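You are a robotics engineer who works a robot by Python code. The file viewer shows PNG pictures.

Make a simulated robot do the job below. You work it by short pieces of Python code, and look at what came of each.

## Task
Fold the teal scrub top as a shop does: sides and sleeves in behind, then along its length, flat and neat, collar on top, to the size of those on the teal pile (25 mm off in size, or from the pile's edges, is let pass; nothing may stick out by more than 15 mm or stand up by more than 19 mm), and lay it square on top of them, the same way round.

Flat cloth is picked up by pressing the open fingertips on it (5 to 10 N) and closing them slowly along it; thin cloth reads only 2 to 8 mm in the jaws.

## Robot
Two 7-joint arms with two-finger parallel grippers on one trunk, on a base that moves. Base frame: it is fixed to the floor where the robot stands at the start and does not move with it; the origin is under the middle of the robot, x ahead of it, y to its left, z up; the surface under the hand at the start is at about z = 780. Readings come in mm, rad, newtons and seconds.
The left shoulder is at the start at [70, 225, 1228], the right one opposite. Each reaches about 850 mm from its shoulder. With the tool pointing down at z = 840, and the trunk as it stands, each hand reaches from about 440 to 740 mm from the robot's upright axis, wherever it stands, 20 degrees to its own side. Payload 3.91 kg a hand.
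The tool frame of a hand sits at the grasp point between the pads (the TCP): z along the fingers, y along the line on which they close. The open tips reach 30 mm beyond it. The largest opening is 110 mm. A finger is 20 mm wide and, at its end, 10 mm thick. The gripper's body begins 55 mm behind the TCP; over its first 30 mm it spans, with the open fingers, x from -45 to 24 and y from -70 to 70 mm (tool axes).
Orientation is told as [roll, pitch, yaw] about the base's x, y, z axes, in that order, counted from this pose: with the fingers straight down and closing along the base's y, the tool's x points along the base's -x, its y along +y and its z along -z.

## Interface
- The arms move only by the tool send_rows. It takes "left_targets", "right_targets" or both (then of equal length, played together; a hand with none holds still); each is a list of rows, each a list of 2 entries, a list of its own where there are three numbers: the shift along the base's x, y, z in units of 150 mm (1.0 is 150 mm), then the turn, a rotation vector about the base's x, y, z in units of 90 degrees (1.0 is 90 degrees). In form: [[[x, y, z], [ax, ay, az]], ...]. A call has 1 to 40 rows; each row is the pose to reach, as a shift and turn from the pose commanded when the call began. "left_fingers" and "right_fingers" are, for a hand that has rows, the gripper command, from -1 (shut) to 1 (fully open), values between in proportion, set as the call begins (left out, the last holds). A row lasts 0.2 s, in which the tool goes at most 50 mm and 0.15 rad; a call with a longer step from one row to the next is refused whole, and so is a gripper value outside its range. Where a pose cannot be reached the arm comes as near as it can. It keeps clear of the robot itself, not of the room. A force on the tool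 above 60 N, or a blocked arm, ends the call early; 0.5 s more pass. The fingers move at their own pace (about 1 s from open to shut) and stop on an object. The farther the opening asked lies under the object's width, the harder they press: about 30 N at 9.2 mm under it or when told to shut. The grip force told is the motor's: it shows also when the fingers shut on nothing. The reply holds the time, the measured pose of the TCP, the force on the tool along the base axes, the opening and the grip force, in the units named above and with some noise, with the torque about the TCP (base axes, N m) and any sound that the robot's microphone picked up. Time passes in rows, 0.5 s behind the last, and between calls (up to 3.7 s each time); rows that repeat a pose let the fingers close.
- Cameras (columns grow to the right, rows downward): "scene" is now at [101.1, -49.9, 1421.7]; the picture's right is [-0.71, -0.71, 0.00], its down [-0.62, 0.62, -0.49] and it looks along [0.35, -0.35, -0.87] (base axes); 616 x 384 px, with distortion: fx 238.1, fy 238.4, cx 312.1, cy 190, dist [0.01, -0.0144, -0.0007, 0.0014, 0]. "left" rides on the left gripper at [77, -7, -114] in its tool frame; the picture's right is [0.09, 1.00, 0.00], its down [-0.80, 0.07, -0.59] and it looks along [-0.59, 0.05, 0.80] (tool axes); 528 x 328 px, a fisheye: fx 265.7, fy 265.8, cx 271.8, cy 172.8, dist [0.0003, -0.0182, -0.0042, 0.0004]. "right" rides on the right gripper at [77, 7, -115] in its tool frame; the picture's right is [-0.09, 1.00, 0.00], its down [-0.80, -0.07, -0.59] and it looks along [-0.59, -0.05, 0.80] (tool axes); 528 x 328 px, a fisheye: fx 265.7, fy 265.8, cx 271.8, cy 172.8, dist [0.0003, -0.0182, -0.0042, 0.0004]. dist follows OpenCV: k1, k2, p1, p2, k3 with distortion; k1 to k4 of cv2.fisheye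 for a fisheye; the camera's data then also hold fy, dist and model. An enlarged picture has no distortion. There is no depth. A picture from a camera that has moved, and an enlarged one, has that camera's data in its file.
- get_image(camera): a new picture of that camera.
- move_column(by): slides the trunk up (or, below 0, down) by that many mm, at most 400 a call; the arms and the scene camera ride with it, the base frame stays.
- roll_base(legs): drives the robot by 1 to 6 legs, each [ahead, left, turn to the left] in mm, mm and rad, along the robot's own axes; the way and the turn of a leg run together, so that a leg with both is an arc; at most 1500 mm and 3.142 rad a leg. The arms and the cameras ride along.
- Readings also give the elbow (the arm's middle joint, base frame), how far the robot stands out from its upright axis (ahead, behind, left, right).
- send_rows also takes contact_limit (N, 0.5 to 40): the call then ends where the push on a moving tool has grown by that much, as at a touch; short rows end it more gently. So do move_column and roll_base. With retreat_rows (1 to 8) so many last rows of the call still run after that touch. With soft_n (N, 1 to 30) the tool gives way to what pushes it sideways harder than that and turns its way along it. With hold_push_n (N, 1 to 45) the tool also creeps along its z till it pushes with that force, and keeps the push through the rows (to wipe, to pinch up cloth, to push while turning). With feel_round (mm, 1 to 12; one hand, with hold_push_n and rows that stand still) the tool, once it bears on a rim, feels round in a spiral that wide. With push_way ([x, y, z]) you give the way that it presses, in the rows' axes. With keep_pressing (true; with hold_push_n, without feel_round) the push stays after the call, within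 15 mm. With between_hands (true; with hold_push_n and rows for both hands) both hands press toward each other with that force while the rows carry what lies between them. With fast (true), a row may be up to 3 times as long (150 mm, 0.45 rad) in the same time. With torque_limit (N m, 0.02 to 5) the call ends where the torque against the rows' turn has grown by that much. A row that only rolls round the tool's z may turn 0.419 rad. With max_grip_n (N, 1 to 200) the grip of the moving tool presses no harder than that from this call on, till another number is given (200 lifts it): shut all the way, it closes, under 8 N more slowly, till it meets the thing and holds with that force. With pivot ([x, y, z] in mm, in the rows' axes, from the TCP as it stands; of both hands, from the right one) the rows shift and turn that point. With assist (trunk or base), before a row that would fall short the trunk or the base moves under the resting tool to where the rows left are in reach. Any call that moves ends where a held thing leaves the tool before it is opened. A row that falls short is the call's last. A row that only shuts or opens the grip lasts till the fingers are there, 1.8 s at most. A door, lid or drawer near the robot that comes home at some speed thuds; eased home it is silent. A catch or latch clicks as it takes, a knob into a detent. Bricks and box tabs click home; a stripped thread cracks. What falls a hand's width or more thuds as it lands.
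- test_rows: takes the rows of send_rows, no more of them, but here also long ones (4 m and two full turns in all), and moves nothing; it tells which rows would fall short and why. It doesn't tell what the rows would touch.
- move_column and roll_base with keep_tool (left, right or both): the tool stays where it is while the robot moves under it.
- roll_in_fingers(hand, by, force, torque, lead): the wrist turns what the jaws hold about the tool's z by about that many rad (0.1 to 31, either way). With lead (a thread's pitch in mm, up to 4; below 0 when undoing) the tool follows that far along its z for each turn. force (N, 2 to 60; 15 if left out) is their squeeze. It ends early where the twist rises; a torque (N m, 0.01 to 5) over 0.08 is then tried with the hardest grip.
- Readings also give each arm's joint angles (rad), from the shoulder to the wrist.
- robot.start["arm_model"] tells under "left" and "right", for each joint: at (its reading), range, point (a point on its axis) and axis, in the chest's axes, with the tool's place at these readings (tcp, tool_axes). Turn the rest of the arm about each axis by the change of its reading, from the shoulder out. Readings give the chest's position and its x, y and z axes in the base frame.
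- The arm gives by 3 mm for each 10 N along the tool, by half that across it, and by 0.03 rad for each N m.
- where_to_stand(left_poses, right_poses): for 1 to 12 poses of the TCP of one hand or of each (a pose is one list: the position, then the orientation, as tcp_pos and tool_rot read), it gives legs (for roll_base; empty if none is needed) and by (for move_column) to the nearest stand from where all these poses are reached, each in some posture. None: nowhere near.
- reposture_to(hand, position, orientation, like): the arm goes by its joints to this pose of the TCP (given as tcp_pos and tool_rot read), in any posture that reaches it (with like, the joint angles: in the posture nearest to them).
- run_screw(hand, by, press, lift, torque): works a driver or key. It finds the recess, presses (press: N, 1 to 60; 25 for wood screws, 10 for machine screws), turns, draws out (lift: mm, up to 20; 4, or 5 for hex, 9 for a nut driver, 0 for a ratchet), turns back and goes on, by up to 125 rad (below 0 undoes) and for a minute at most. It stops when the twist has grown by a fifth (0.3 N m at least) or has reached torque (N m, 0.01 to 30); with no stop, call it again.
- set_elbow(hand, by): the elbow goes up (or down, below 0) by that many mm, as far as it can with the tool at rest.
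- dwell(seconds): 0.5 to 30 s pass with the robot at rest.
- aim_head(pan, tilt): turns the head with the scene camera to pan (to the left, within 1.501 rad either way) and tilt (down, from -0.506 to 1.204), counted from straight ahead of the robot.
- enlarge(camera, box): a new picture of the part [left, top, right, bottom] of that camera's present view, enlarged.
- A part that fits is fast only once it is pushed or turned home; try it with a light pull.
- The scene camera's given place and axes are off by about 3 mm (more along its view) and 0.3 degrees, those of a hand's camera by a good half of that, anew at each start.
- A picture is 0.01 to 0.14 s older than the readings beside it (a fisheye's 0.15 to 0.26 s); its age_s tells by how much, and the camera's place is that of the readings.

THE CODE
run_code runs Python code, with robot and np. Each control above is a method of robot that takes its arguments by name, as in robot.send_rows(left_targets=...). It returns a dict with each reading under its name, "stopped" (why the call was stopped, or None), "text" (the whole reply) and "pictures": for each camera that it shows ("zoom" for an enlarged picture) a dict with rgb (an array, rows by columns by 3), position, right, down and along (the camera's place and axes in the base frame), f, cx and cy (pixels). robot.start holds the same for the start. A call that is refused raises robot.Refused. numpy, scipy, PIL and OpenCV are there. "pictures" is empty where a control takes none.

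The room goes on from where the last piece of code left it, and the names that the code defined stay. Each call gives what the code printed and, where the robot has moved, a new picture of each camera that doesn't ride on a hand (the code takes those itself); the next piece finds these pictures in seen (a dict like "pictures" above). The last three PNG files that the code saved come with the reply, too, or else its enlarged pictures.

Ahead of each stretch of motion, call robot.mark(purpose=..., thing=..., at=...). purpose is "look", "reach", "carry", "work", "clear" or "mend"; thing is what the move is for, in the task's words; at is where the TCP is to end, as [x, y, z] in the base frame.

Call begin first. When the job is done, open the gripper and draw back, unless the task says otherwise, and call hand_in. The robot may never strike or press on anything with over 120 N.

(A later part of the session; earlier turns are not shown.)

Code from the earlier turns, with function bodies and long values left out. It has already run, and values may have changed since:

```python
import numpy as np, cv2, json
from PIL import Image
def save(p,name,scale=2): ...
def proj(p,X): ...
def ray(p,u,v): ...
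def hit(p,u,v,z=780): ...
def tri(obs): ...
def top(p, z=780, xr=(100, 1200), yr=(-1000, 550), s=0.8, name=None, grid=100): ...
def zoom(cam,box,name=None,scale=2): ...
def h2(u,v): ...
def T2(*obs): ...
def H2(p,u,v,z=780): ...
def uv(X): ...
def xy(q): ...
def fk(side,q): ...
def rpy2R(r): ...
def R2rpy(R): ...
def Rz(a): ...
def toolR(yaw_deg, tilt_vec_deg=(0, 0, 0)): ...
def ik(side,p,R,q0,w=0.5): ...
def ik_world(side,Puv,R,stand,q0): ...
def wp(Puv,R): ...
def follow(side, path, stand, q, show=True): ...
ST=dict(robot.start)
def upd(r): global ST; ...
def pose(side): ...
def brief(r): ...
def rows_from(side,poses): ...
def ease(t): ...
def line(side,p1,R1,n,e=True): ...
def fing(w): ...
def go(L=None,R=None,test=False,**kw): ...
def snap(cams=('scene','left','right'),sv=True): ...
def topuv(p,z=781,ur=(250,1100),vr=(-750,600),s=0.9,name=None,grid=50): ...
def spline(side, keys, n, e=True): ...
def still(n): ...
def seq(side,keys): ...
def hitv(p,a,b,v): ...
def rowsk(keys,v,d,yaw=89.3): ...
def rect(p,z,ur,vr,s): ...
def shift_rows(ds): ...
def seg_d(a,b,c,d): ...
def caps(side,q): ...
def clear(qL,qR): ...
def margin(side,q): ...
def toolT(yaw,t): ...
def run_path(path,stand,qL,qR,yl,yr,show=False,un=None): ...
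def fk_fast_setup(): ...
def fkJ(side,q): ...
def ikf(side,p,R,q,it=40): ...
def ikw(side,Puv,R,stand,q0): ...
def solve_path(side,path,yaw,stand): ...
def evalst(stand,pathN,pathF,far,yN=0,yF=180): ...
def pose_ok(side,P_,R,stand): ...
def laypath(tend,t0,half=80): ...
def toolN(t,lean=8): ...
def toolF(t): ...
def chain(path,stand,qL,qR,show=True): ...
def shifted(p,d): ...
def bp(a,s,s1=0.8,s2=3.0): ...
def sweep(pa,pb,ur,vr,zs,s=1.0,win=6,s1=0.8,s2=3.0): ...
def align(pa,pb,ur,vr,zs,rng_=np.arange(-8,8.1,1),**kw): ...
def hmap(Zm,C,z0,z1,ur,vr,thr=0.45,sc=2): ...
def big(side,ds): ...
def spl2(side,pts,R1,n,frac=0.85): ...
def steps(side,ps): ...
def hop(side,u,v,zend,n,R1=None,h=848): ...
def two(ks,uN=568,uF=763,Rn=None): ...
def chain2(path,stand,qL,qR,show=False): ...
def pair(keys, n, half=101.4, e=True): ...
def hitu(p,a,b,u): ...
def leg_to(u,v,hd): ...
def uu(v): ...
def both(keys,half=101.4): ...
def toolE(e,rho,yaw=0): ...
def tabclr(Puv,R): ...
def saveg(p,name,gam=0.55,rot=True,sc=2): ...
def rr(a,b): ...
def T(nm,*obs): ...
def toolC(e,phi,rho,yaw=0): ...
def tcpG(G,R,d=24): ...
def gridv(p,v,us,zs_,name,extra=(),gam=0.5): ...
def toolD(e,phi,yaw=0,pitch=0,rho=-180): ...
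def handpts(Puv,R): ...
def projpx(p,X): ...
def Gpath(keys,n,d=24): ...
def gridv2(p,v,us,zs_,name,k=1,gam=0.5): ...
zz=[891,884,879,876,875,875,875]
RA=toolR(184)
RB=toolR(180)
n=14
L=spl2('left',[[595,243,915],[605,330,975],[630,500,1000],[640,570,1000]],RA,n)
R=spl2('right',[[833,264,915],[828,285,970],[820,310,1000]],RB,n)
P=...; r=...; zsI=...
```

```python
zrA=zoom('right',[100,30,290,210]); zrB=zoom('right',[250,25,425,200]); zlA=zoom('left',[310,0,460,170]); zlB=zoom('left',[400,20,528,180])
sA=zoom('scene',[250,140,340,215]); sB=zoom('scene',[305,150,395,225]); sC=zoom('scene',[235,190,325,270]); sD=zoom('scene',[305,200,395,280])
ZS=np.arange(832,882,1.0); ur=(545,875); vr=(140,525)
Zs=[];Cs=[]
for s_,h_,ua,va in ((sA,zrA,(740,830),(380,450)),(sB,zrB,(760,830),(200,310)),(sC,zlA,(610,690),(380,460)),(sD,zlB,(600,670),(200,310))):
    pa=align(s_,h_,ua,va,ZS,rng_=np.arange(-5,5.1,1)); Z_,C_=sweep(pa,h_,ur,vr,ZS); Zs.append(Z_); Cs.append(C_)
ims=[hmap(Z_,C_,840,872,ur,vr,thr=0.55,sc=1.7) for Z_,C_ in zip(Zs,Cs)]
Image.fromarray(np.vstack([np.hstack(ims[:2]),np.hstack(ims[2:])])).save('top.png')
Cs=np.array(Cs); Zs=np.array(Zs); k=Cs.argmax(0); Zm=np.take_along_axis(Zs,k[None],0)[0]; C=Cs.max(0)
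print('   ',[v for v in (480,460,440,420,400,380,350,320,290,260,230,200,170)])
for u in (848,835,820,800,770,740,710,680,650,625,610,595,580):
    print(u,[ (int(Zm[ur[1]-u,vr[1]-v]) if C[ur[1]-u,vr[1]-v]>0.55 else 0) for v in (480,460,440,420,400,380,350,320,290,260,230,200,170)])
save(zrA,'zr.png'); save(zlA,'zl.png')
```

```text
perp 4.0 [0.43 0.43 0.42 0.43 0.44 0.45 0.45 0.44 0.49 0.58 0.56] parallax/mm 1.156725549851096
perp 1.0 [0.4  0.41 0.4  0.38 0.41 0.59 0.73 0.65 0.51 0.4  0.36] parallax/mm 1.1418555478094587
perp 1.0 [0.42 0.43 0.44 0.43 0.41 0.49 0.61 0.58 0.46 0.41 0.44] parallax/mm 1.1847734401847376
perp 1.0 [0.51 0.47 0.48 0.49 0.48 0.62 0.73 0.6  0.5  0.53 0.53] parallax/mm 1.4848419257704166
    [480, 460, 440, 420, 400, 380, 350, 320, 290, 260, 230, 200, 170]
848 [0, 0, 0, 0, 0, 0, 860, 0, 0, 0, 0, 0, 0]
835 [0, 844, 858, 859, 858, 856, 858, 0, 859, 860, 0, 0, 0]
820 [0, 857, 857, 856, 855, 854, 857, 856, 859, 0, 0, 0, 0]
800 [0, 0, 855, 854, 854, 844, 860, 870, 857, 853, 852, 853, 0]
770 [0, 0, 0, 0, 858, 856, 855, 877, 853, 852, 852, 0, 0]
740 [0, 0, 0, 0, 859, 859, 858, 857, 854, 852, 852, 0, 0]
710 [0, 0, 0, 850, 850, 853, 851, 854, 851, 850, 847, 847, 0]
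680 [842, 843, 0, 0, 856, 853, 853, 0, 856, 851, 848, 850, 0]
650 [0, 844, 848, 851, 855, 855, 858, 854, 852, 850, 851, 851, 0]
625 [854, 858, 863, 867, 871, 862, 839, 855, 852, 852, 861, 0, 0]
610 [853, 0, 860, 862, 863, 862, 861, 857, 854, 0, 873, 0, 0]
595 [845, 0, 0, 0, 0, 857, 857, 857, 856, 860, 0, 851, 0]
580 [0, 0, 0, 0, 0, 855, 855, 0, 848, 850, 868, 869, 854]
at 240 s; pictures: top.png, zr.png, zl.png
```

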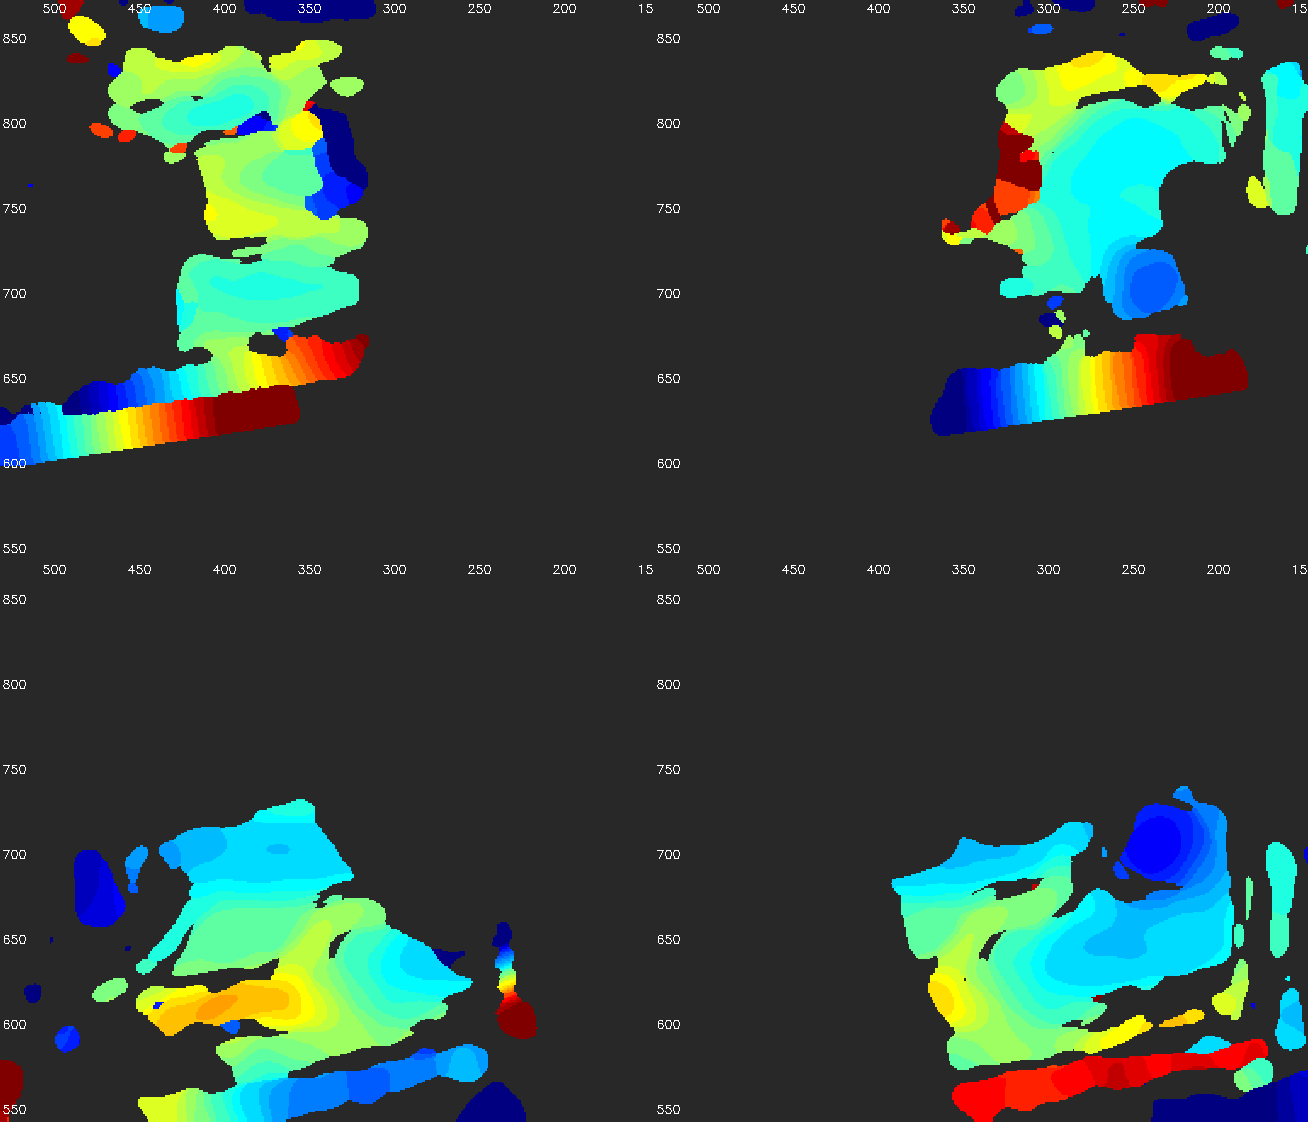

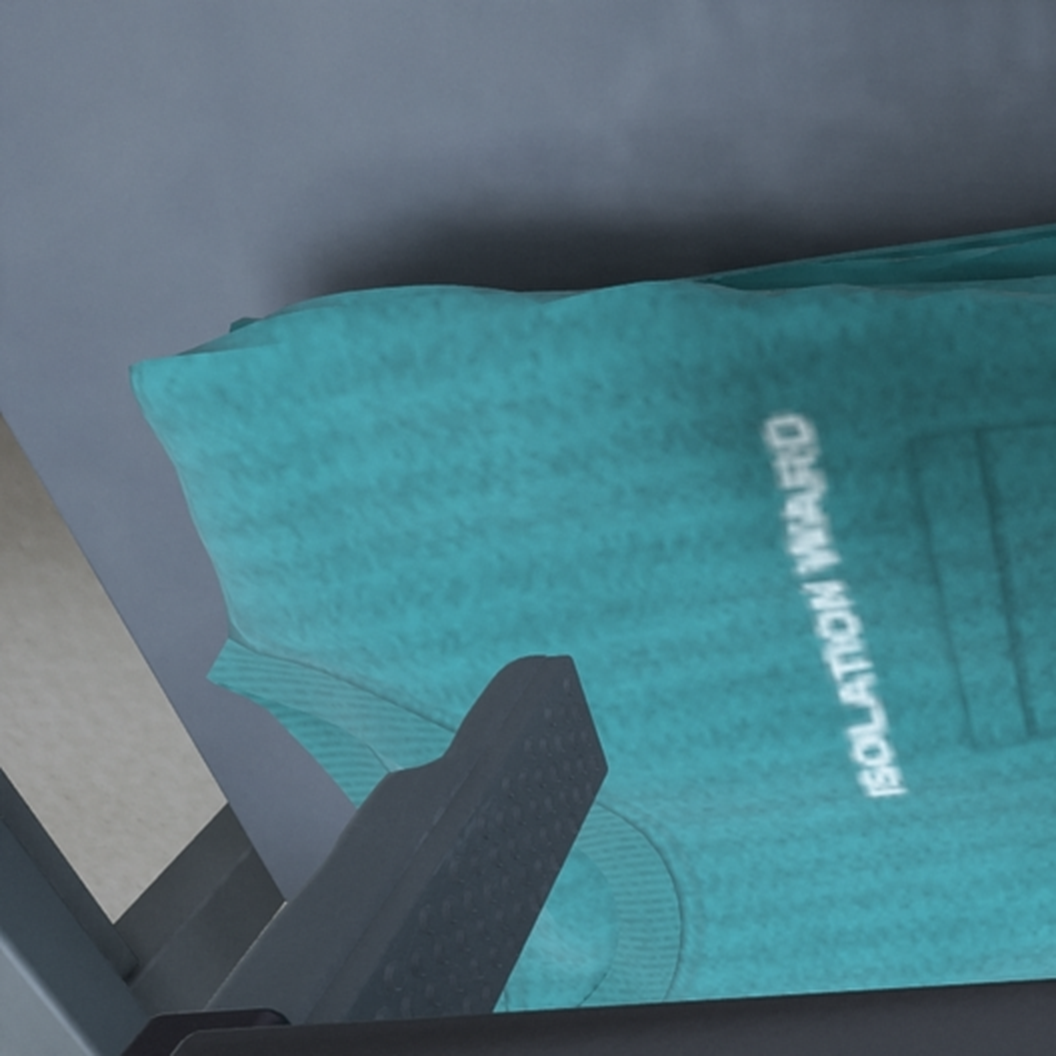

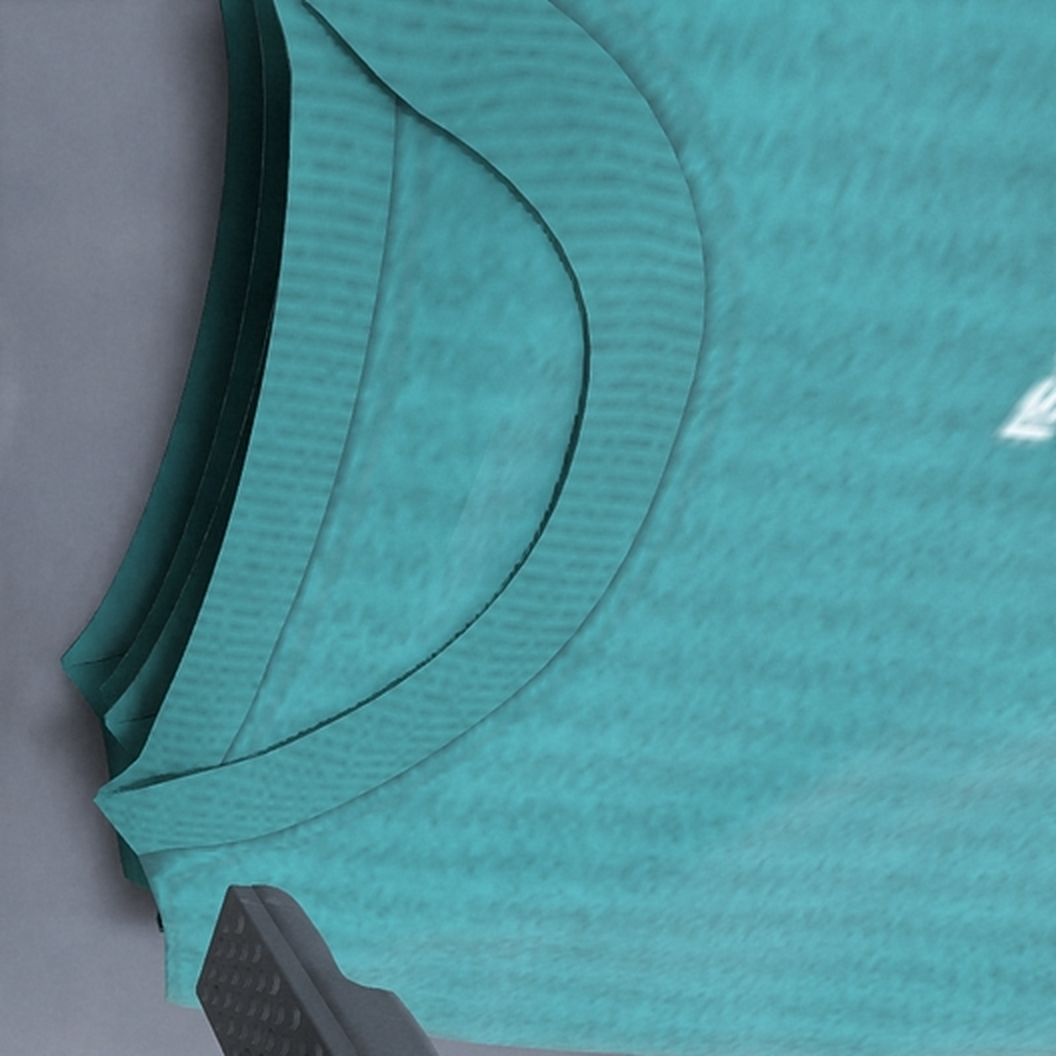

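```python
for nm,(a,b) in dict(a=(131,367),b=(232,320),c=(310,300),d=(380,287),e=(440,286),f=(530,293),g=(660,281),h=(850,286)).items():
    print('far',nm,[tuple(uv(H2(zrA,a,b,z)).round()[:2].astype(int).tolist()) for z in (840,850,860)])
save(sA,'zs.png'); save(sC,'zs2.png')
def mask(p):
    im=p['rgb'].astype(int); return ((im[...,1]-im[...,0])>35).astype(np.uint8)*255
def outline(p,z):
    q=dict(p); q['rgb']=np.dstack([mask(p)]*3); return topuv(q,z,(520,900),(110,560),2.0,grid=0)[...,0]>128
# near side from the scene camera, far side from the right camera
m=outline(zsI,846)
print('near (scene)',[(v,round(900-(np.where(m[:,int((560-v)*2)])[0].max()+1)/2)) for v in (465,455,440,420,400,380,350)])
m=outline(zsI,857)
print('far (scene,z857)',[(v,round(900-(np.where(m[:,int((560-v)*2)])[0].min())/2)) for v in (475,455,440,420,400,380,350,300,250,200)])
zlC=zoom('left',[330,110,528,200]); m=outline(zlC,850)
print('near (left)',[(v,round(900-(np.where(m[:,int((560-v)*2)])[0].max()+1)/2)) for v in (465,460,455,350,320,300,250,200,170) if m[:,int((560-v)*2)].any()])
T('near corner',(zlA,166,1000),(sC,0,0)) if False else None
```

```text
far a [(851, 501), (853, 494), (855, 486)]
far b [(858, 473), (860, 467), (861, 461)]
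far c [(861, 454), (862, 449), (864, 443)]
far d [(862, 438), (863, 433), (865, 428)]
far e [(861, 424), (862, 420), (864, 415)]
far f [(858, 405), (859, 401), (861, 398)]
far g [(857, 376), (859, 373), (860, 371)]
far h [(853, 335), (854, 333), (856, 332)]
near (scene) [(465, 558), (455, 556), (440, 557), (420, 562), (400, 560), (380, 560), (350, 562)]
far (scene,z857) [(475, 858), (455, 858), (440, 858), (420, 855), (400, 856), (380, 856), (350, 854), (300, 847), (250, 843), (200, 844)]
near (left) [(465, 562), (460, 602), (455, 603), (350, 564), (320, 568), (300, 568), (250, 574), (200, 584), (170, 586)]
at 240 s; pictures: zs.png, zs2.png
```

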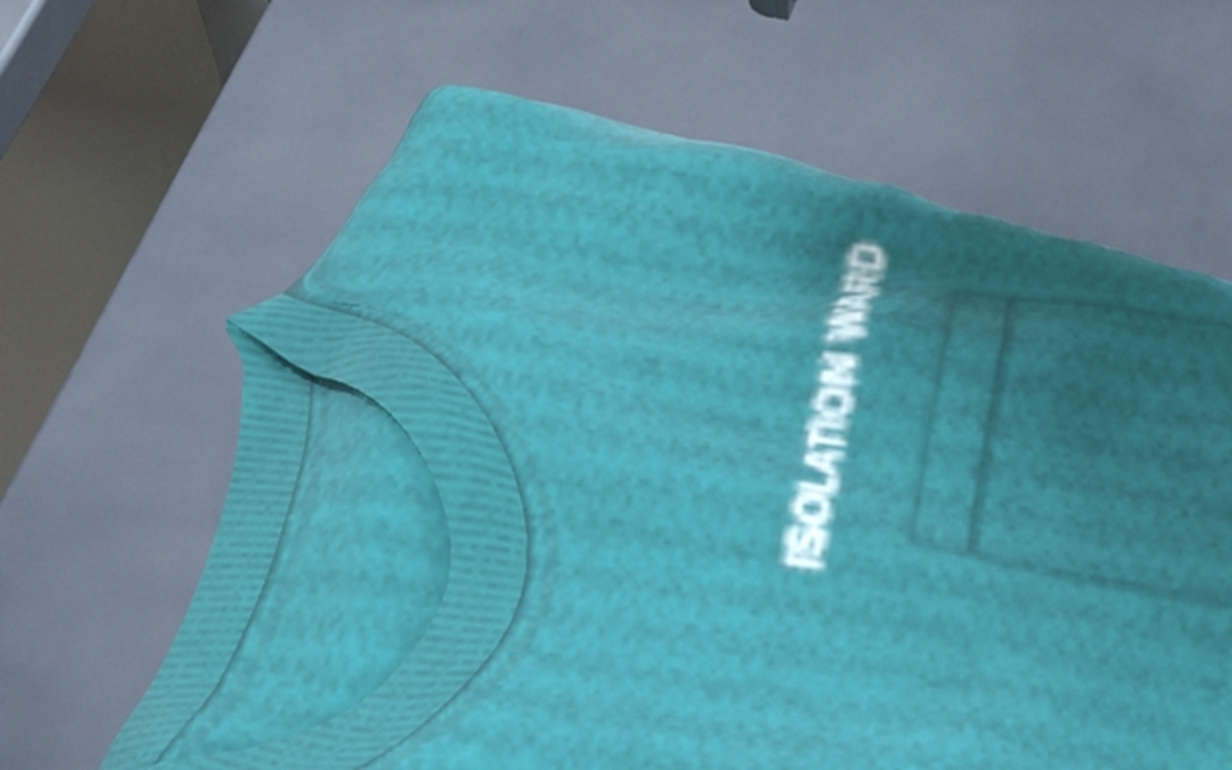

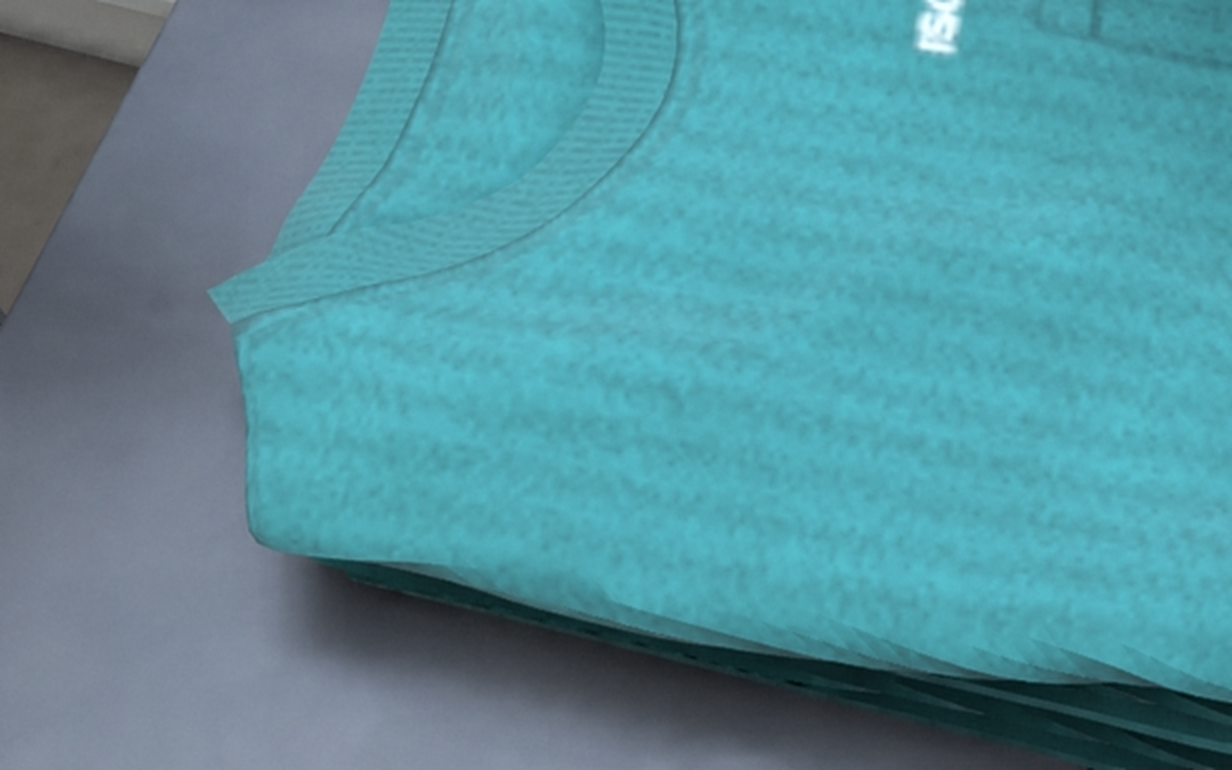

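```python
zlD=zoom('left',[320,90,400,175]); zlE=zoom('left',[440,20,510,90]); zrD=zoom('right',[220,120,290,185])
save(zlD,'zl.png'); save(zlE,'zl2.png'); save(zrD,'zr.png')
print(uv(P['left']['position']),uv(P['right']['position']),uv(P['scene']['position']))
```

```text
[ 717.54  582.92 1109.6 ] [ 898.32  303.42 1108.5 ] [ 418.17  258.95 1382.2 ]
at 240 s; pictures: zl.png, zl2.png, zr.png
```

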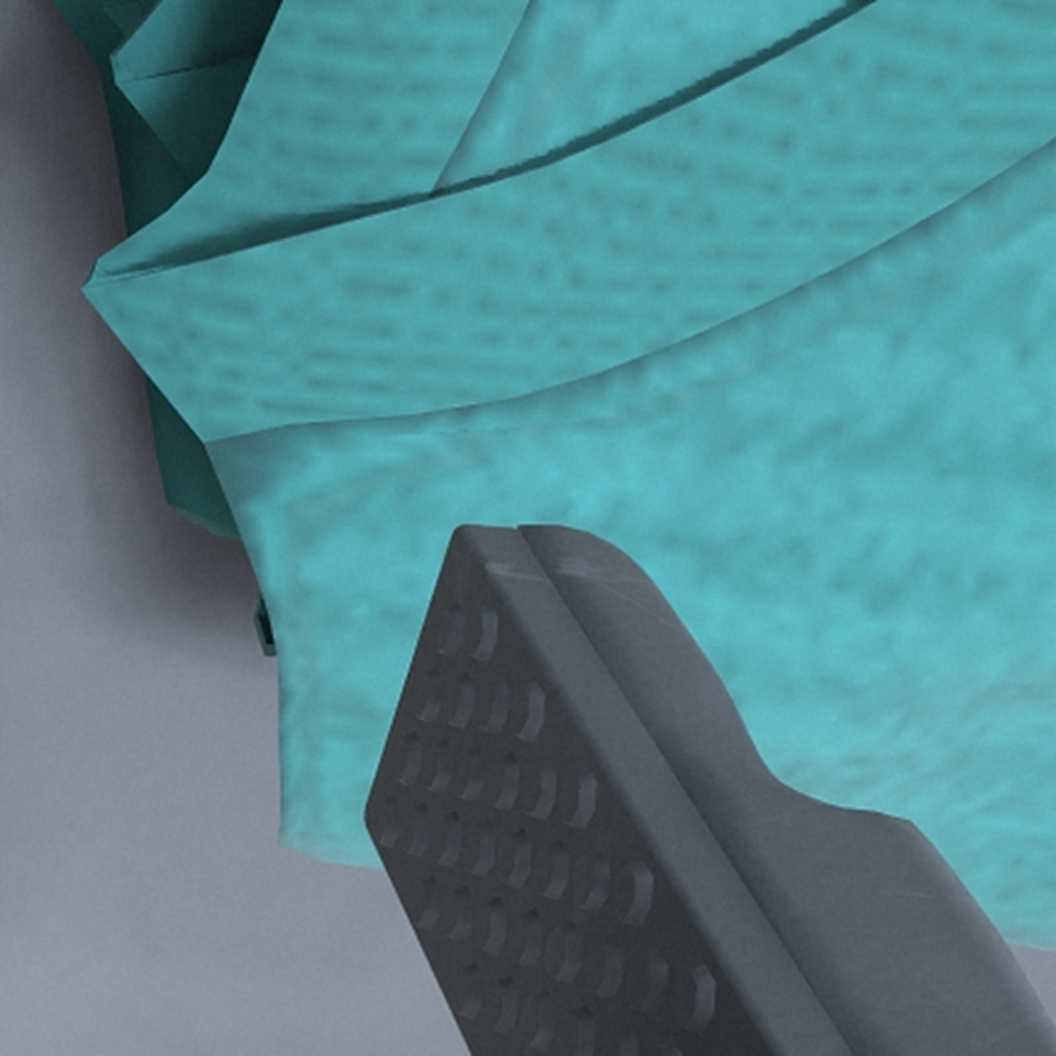

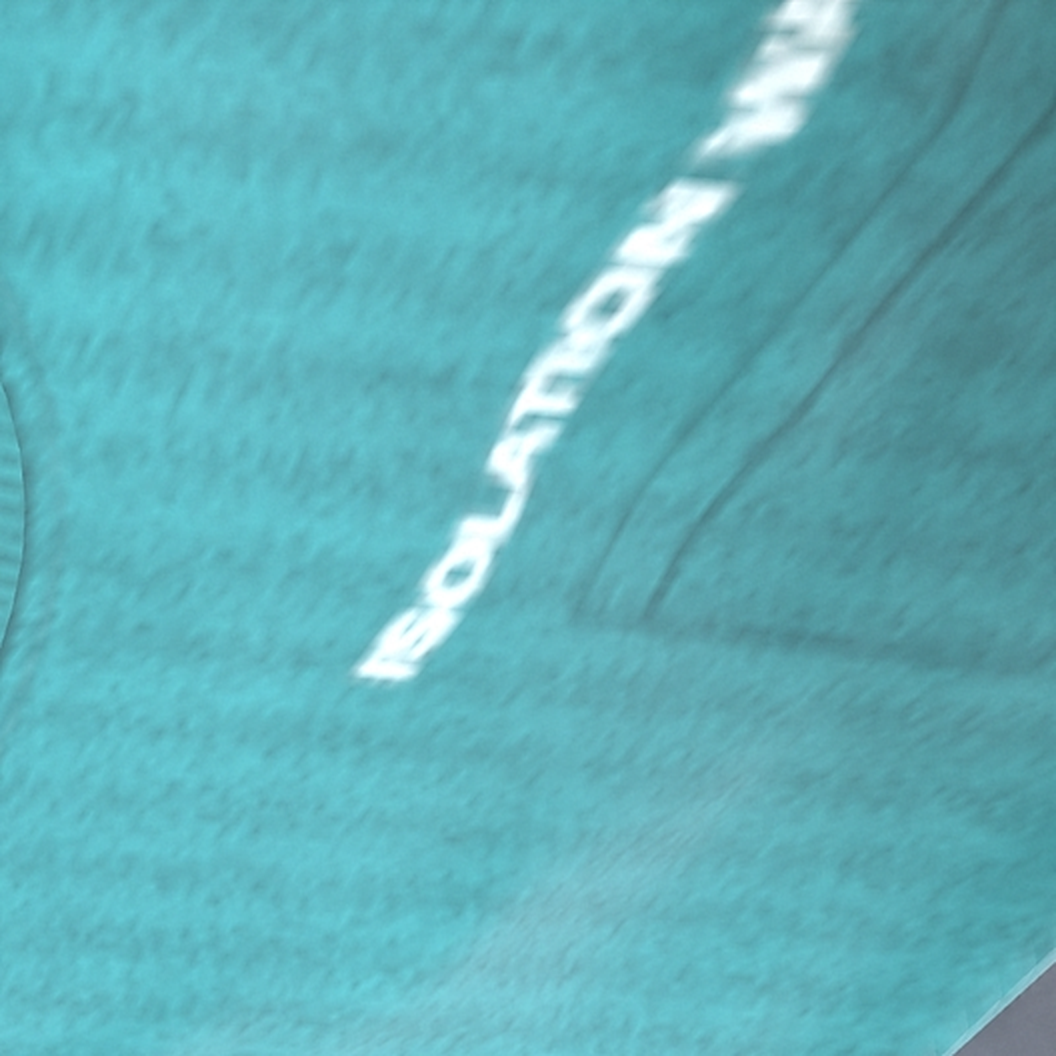

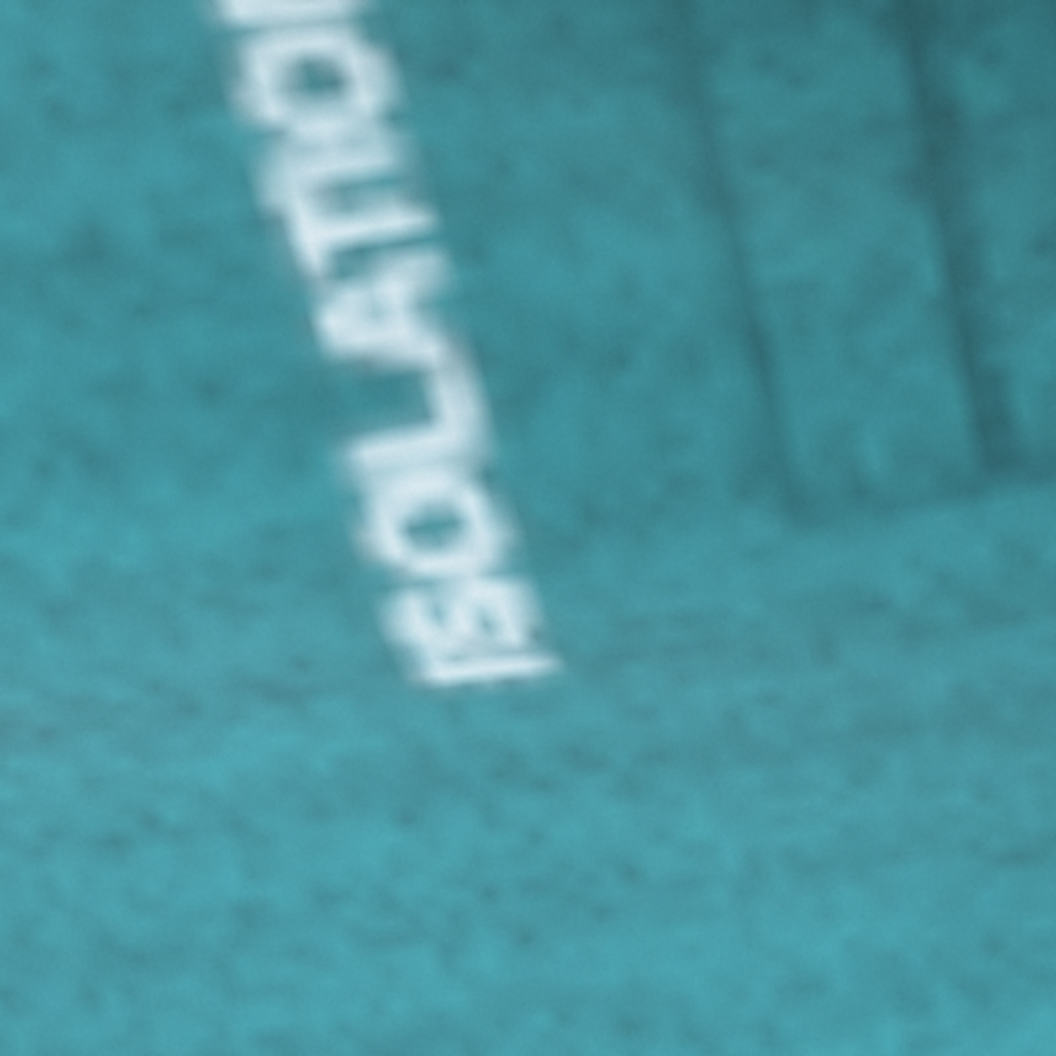

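```python
oL=(zlE,452,575); oR=(zrD,434,524); oS=(sA,808,517)
T('O L+R',oL,oR); T('O L+S',oL,oS); T('O R+S',oR,oS)
for nm,o in (('L',oL),('R',oR),('S',oS)): print(nm,uv(H2(*o,856)).round(1))
T('near corner',(zlD,281,845),(sC,252,535))
T('near tip',(zlD,82,289),(sC,209,291))
T('far corner',(zrA,131,367),(sA,436,88))
for z in (838,843,848): print(z,uv(H2(zlD,281,845,z)).round(1),uv(H2(zlD,378,868,z)).round(1),uv(H2(sC,275,550,z)).round(1))
for z in (822,826): print('pile top loop',uv(H2(zlD,264,655,z)).round(1))
# bare pile pictures from before
for nm in ('P1','P2','P3','P4','P5','P6','P7','P8','P9','Pp','Pa','Pb','S','Z','Sa','Sb','La','Ra','S_','H_','S2','s2','s3','s4','q2'):
    x=globals().get(nm)
    if isinstance(x,dict):
        d={'':x} if 'rgb' in x else x
        print(nm,{k:uv(v['position']).round().tolist() for k,v in d.items() if isinstance(v,dict) and 'position' in v})
```

```text
O L+R [743.6 344.4 857.4] [0.2 0.2]
O L+S [743.7 342.1 854.3] [0.5 0.5]
O R+S [742.4 343.3 855.7] [1.3 1.3]
L [744.  343.3 856. ]
R [742.5 344.6 856. ]
S [742.1 341.9 856. ]
near corner [558.6 466.7 842.4] [0.9 0.9]
near tip [616.3 505.5 840.3] [1.2 1.2]
far corner [854.  483.7 859.4] [2.6 2.6]
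838 [555.3 465.4 838. ] [554.  453.7 838. ] [558.3 460.7 838. ]
843 [558.2 467.6 843. ] [557.  456.1 843. ] [557.  458.9 843. ]
848 [561.2 469.7 848. ] [560.  458.5 848. ] [555.7 457.  848. ]
pile top loop [569.9 468.6 822. ]
pile top loop [572.  470.2 826. ]
P1 {'scene': [122.0, 26.0, 1425.0], 'left': [362.0, 232.0, 1075.0], 'right': [482.0, -369.0, 1075.0]}
P2 {'scene': [315.0, -238.0, 1347.0], 'left': [563.0, -42.0, 998.0], 'right': [659.0, -647.0, 998.0]}
P3 {'left': [540.0, -44.0, 927.0], 'right': [524.0, -661.0, 926.0]}
P4 {'left': [648.0, -41.0, 1095.0], 'right': [634.0, -661.0, 1094.0]}
P5 {'left': [591.0, -43.0, 1002.0], 'right': [576.0, -662.0, 1002.0]}
P6 {'left': [741.0, -48.0, 927.0], 'right': [719.0, -664.0, 927.0]}
P7 {'left': [679.0, -48.0, 1031.0], 'right': [659.0, -665.0, 1035.0]}
P8 {'left': [694.0, -47.0, 1015.0], 'right': [674.0, -665.0, 1014.0]}
P9 {'left': [692.0, -68.0, 1006.0], 'right': [659.0, -662.0, 1007.0]}
Pp {'': [315.0, -239.0, 1348.0]}
Pa {'left': [705.0, -139.0, 1056.0], 'right': [737.0, -627.0, 1062.0]}
Pb {'left': [646.0, -80.0, 1111.0], 'right': [849.0, -97.0, 1109.0]}
S {'': [122.0, 26.0, 1425.0]}
Z {'pile': [110.0, -27.0, 1422.0], 'collar': [301.0, 4.0, 1196.0], 'pile_r': [412.0, -383.0, 1223.0], 'shirt': [110.0, -27.0, 1422.0], 'under': [110.0, -27.0, 1422.0], 'right': [110.0, -27.0, 1422.0], 'pile2': [122.0, 26.0, 1425.0], 'shirt2': [122.0, 26.0, 1425.0]}
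Sa {'': [316.0, -239.0, 1346.0]}
Sb {'': [316.0, -239.0, 1346.0]}
La {'': [705.0, -139.0, 1056.0]}
Ra {'': [737.0, -627.0, 1062.0]}
S_ {'': [316.0, -239.0, 1346.0]}
H_ {'': [737.0, -627.0, 1062.0]}
S2 {'': [320.0, -236.0, 1346.0]}
s2 {'': [315.0, -239.0, 1348.0]}
s3 {'': [315.0, -239.0, 1348.0]}
s4 {'': [315.0, -239.0, 1348.0]}
q2 {'': [736.0, -664.0, 928.0]}
at 240 s; pictures: none, as the robot has not moved
```

```python
RB=toolR(180)
for vc in (415,405,395):
    pts=[[860,380,960],[878,vc,910],[878,vc,880],[868,vc,874],[853,vc,866]]
    print(vc); r=go(None,seq('right',[(k,RB) for k in pts]),test=True)
qL=np.array(ST['left_joint angles']); qR=np.array(ST['right_joint angles'])
for stand in [(302,227,15,1185),(302,227,15,1100),(302,227,22,1185),(305,245,22,1150)]:
    print(stand,[ (lambda x:(round(x[1]),x[0][[1,3]]))(ikw('right',k,RB,stand,qR)) for k in ([878,410,880],[853,410,866])])
```

```text
415
every row is in reach
405
every row is in reach
395
every row is in reach
(302, 227, 15, 1185) [(0, array([-0.3 ,  0.65])), (0, array([-0.23,  0.83]))]
(302, 227, 15, 1100) [(0, array([-0.29,  0.69])), (0, array([-0.2 ,  0.89]))]
(302, 227, 22, 1185) [(0, array([-0.04,  0.93])), (0, array([0.  , 1.06]))]
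(305, 245, 22, 1150) [(0, array([0.05, 1.06])), (0, array([0.09, 1.18]))]
at 240 s; pictures: scene
```

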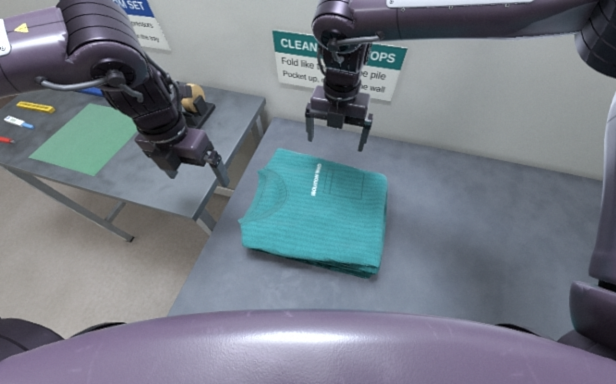

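```python
RB=toolR(180)
R=spl2('right',[[850,365,970],[876,410,915],[879,416,884]],RB,10)
R+=seq('right',[(k,RB) for k in ([877,416,879.5],[873,416,878.5],[869,416,875.5],[865,416,872.5],[861,416,870],[857,416,868.5],[853,416,868],[851,416,868],[851,416,868])])
print(steps('right',R)); r=go(None,R,test=True)
if 'every row' in r['text']:
    robot.mark(purpose="work",thing="far shoulder fold of the teal scrub top",at=list(map(float,xy([851,416,868]))))
    r=go(None,R,right_fingers=fing(54))
    P=snap(['scene','left','right'],sv=False); zsJ=zoom('scene',[225,135,400,290])
    topuv(zsJ,852,(520,900),(110,560),2.4,'top.png'); saveg(P['right'],'right.png',0.75,False); zs=zoom('scene',[255,115,345,190],'zs.png')
```

```text
[27.38  0.  ]
every row is in reach
t 243.7 stopped None
  left uvz [640.8 570.4 995.4] rpy [   0.1   -0.5 -175.9] F [-0.4  0.8 -2.2] w 110.0 gf 0.2 q [ 2.32  0.9  -2.22  2.07 -1.34  0.37 -0.7 ] el [ 395.  718. 1313.]
  right uvz [851.7 416.  869. ] rpy [  -0.3    0.4 -179.7] F [2.8 2.4 2.9] w 54.2 gf 0.1 q [ 1.71 -0.22 -2.2   0.82 -1.13  0.53 -0.2 ] el [ 681.  179. 1216.]
  chest [ 302.   228.3 1186.7] base [338.1, 154.7, 0.045] out [680.0, 260.0, 530.0, 290.0]
at 244 s; pictures: scene, top.png, right.png, zs.png
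```

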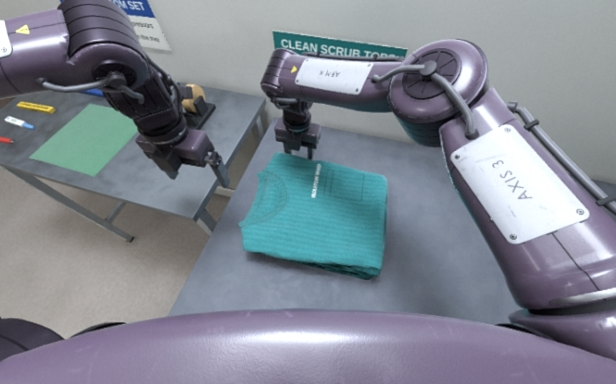

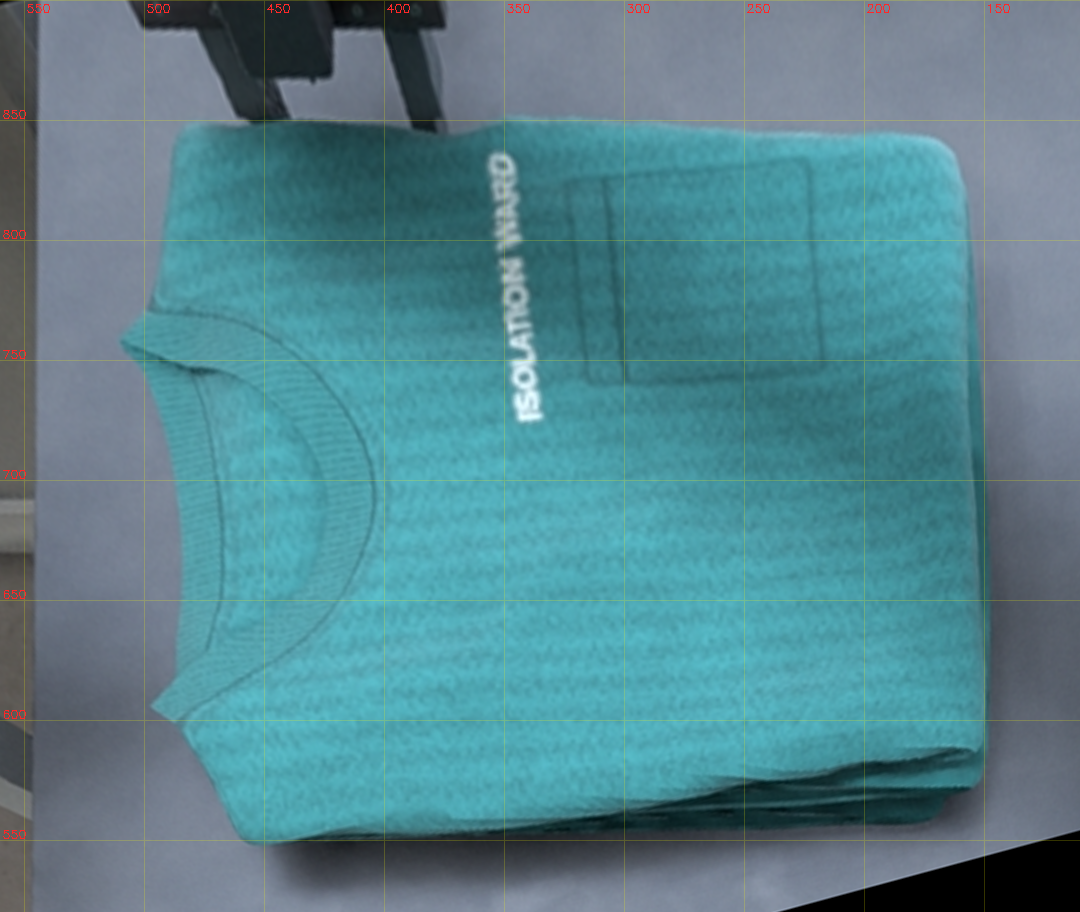

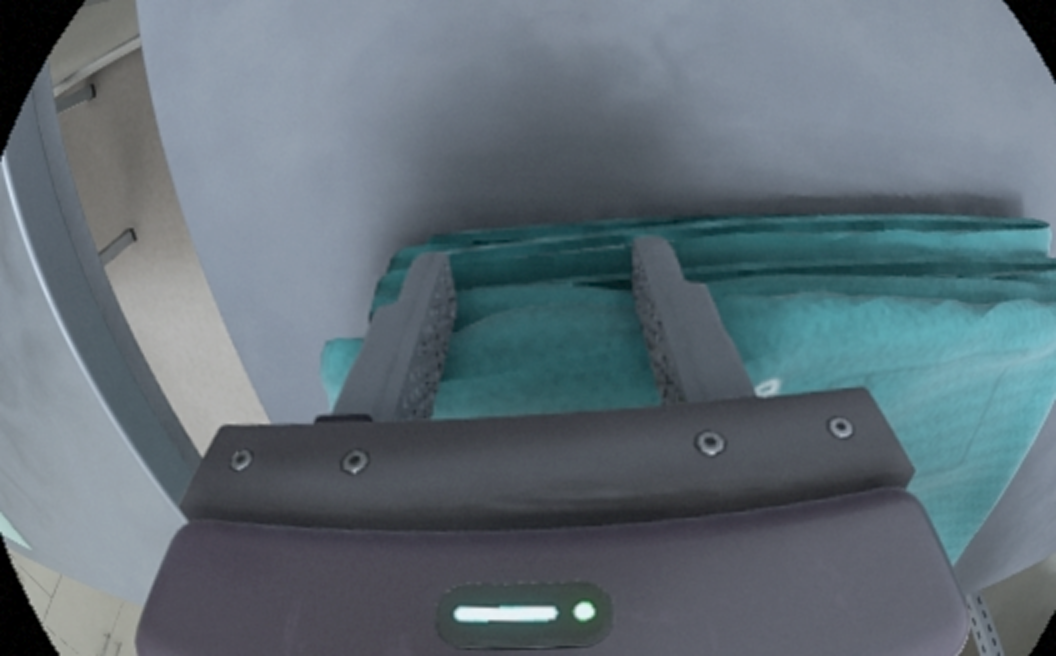

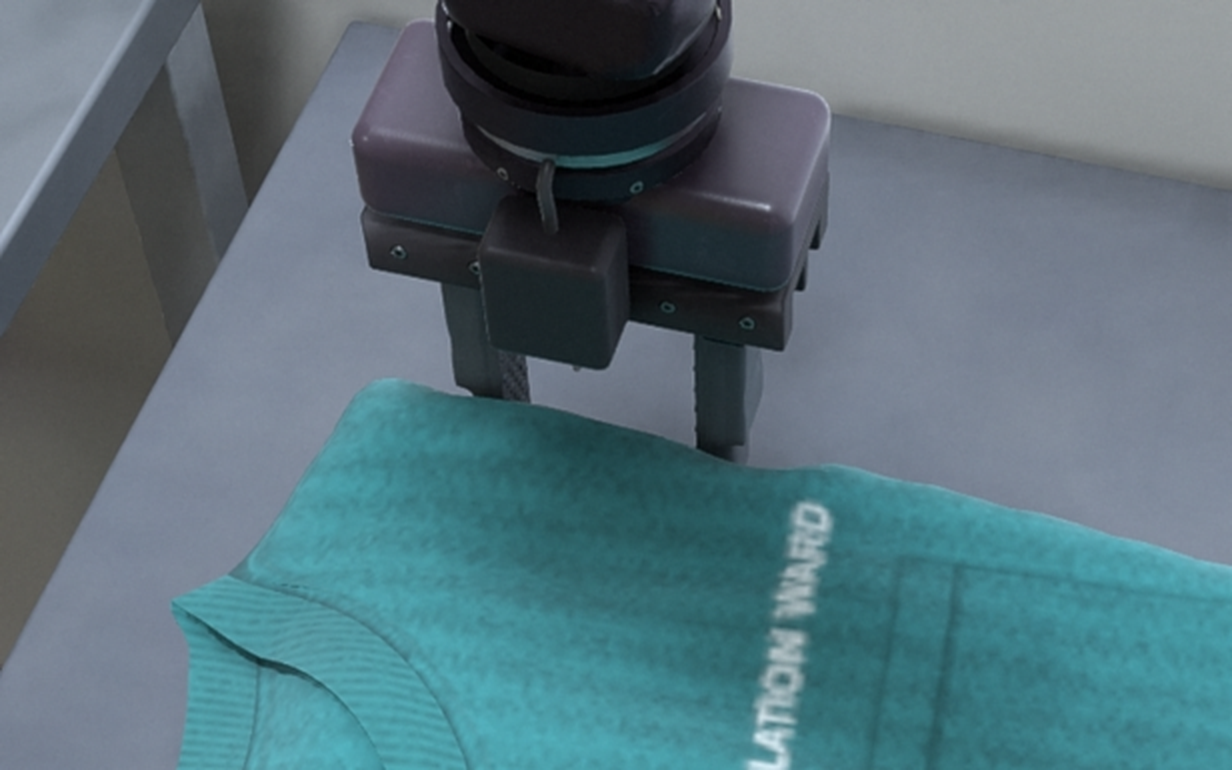

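```python
RA=toolR(181.5)
n=12
L=spl2('left',[[590,500,965],[540,430,915],[531,412,868]],RA,n)
L+=seq('left',[(k,RA) for k in ([533,412,862],[538,412,861],[543,412,860],[548,412,859],[552,412,858.5],[555,412,858.5],[557,412,858.5],[557,412,858.5])])
p0,R0_=pose('right'); g=uv(p0)
R=[(xy(g+np.array([0,0,min(4.0,0.5*(i+1))])),R0_) for i in range(len(L))]
print(steps('left',L)); r=go(L,R,test=True)
if 'every row' in r['text']:
    robot.mark(purpose="mend",thing="near side of the teal scrub top and the pile's top garment",at=list(map(float,xy([557,412,858]))))
    r=go(L[:n],R[:n],left_fingers=fing(60))
    P=snap(['scene','left','right'],sv=False); zs=zoom('scene',[215,190,335,290],'zs.png'); saveg(P['left'],'left.png',0.75,False)
```

```text
[32.02  0.01]
every row is in reach
t 246.7 stopped None
  left uvz [530.3 411.7 868. ] rpy [  -0.4    0.3 -178.2] F [-1.4  0.8 -1.9] w 60.2 gf 0.0 q [ 1.94  0.52 -2.16  2.44 -1.08 -0.09  0.  ] el [ 516.  657. 1272.]
  right uvz [850.9 416.1 871.8] rpy [  -0.3    0.2 -179.7] F [2.1 2.  0.9] w 54.3 gf 0.0 q [ 1.72 -0.22 -2.2   0.82 -1.14  0.55 -0.2 ] el [ 680.  179. 1217.]
  chest [ 301.8  227.4 1185.4] base [338.0, 154.7, 0.045] out [680.0, 260.0, 440.0, 290.0]
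at 247 s; pictures: scene, zs.png, left.png
```

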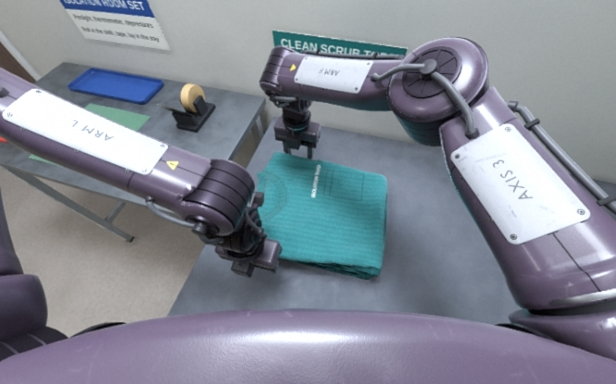

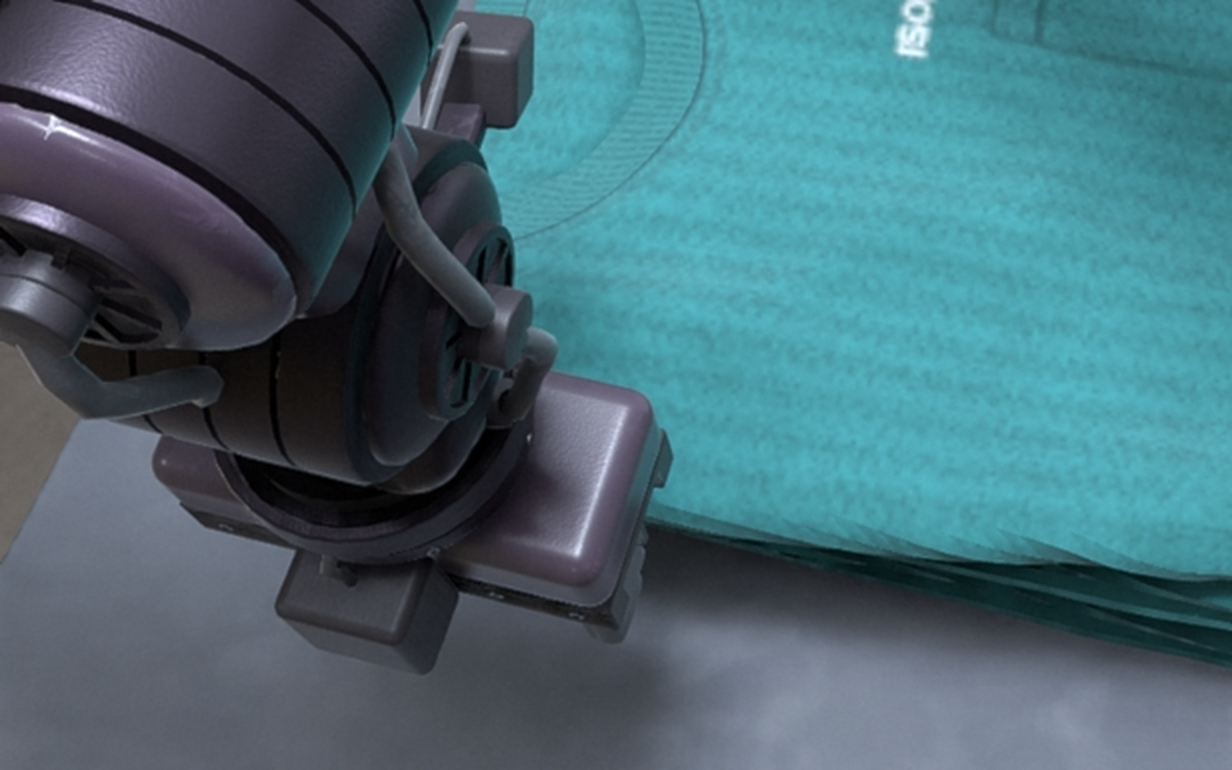

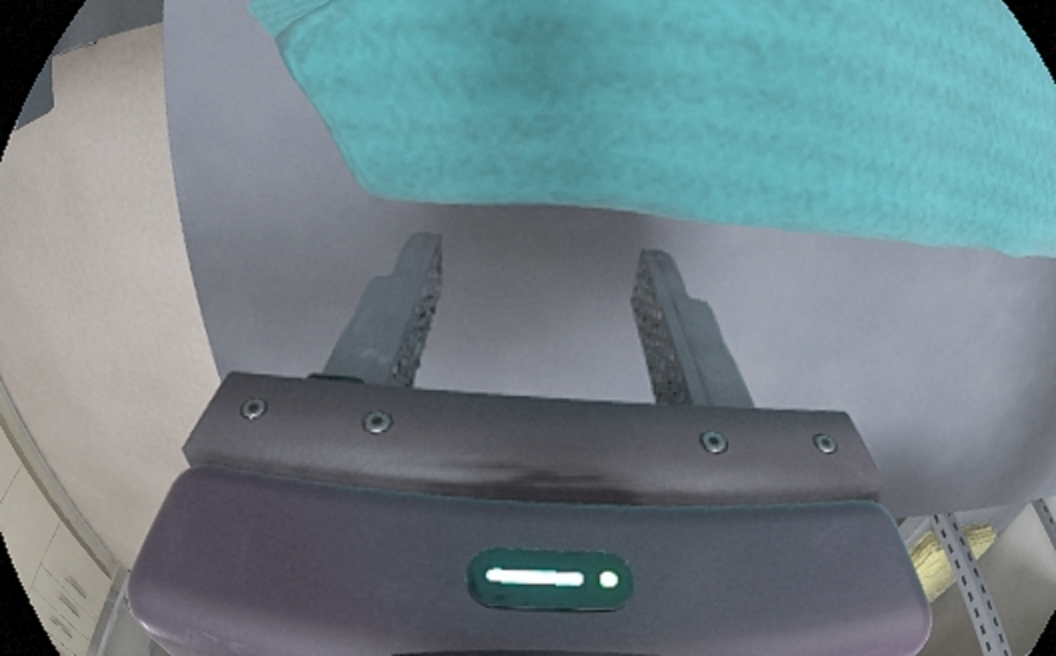

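```python
L=seq('left',[(k,RA) for k in ([534,412,863],[539,412,861.5],[544,412,860],[549,412,859],[553,412,858.5],[556,412,858.5],[558,412,858.5],[558,412,858.5])])
p0,R0_=pose('right'); g=uv(p0)
R=[(xy(g+np.array([0.5,0,min(2.0,1.0*(i+1))])),R0_) for i in range(len(L))]
r=go(L,R,contact_limit=9)
P=snap(['scene','left','right'],sv=False); zsK=zoom('scene',[225,135,400,290])
a=topuv(zsI,852,(520,900),(110,560),1.6); b=topuv(zsK,852,(520,900),(110,560),1.6)
Image.fromarray(np.hstack([a,b])).save('top.png'); saveg(P['left'],'left.png',0.75,False); saveg(P['right'],'right.png',0.75,False)
```

```text
t 248.5 stopped None
  left uvz [557.2 412.  859.5] rpy [   0.3   -0.3 -178.8] F [-2.9  0.3 -1.3] w 60.2 gf 0.1 q [ 1.93  0.51 -2.18  2.34 -1.04 -0.06 -0.1 ] el [ 518.  656. 1269.]
  right uvz [851.3 415.9 873.9] rpy [  -0.3    0.2 -179.7] F [1.8 1.7 1.5] w 54.3 gf 0.1 q [ 1.72 -0.22 -2.2   0.82 -1.14  0.55 -0.2 ] el [ 680.  179. 1218.]
  chest [ 301.4  227.3 1185.3] base [338.0, 154.7, 0.045] out [680.0, 260.0, 430.0, 290.0]
at 249 s; pictures: scene, top.png, left.png, right.png
```

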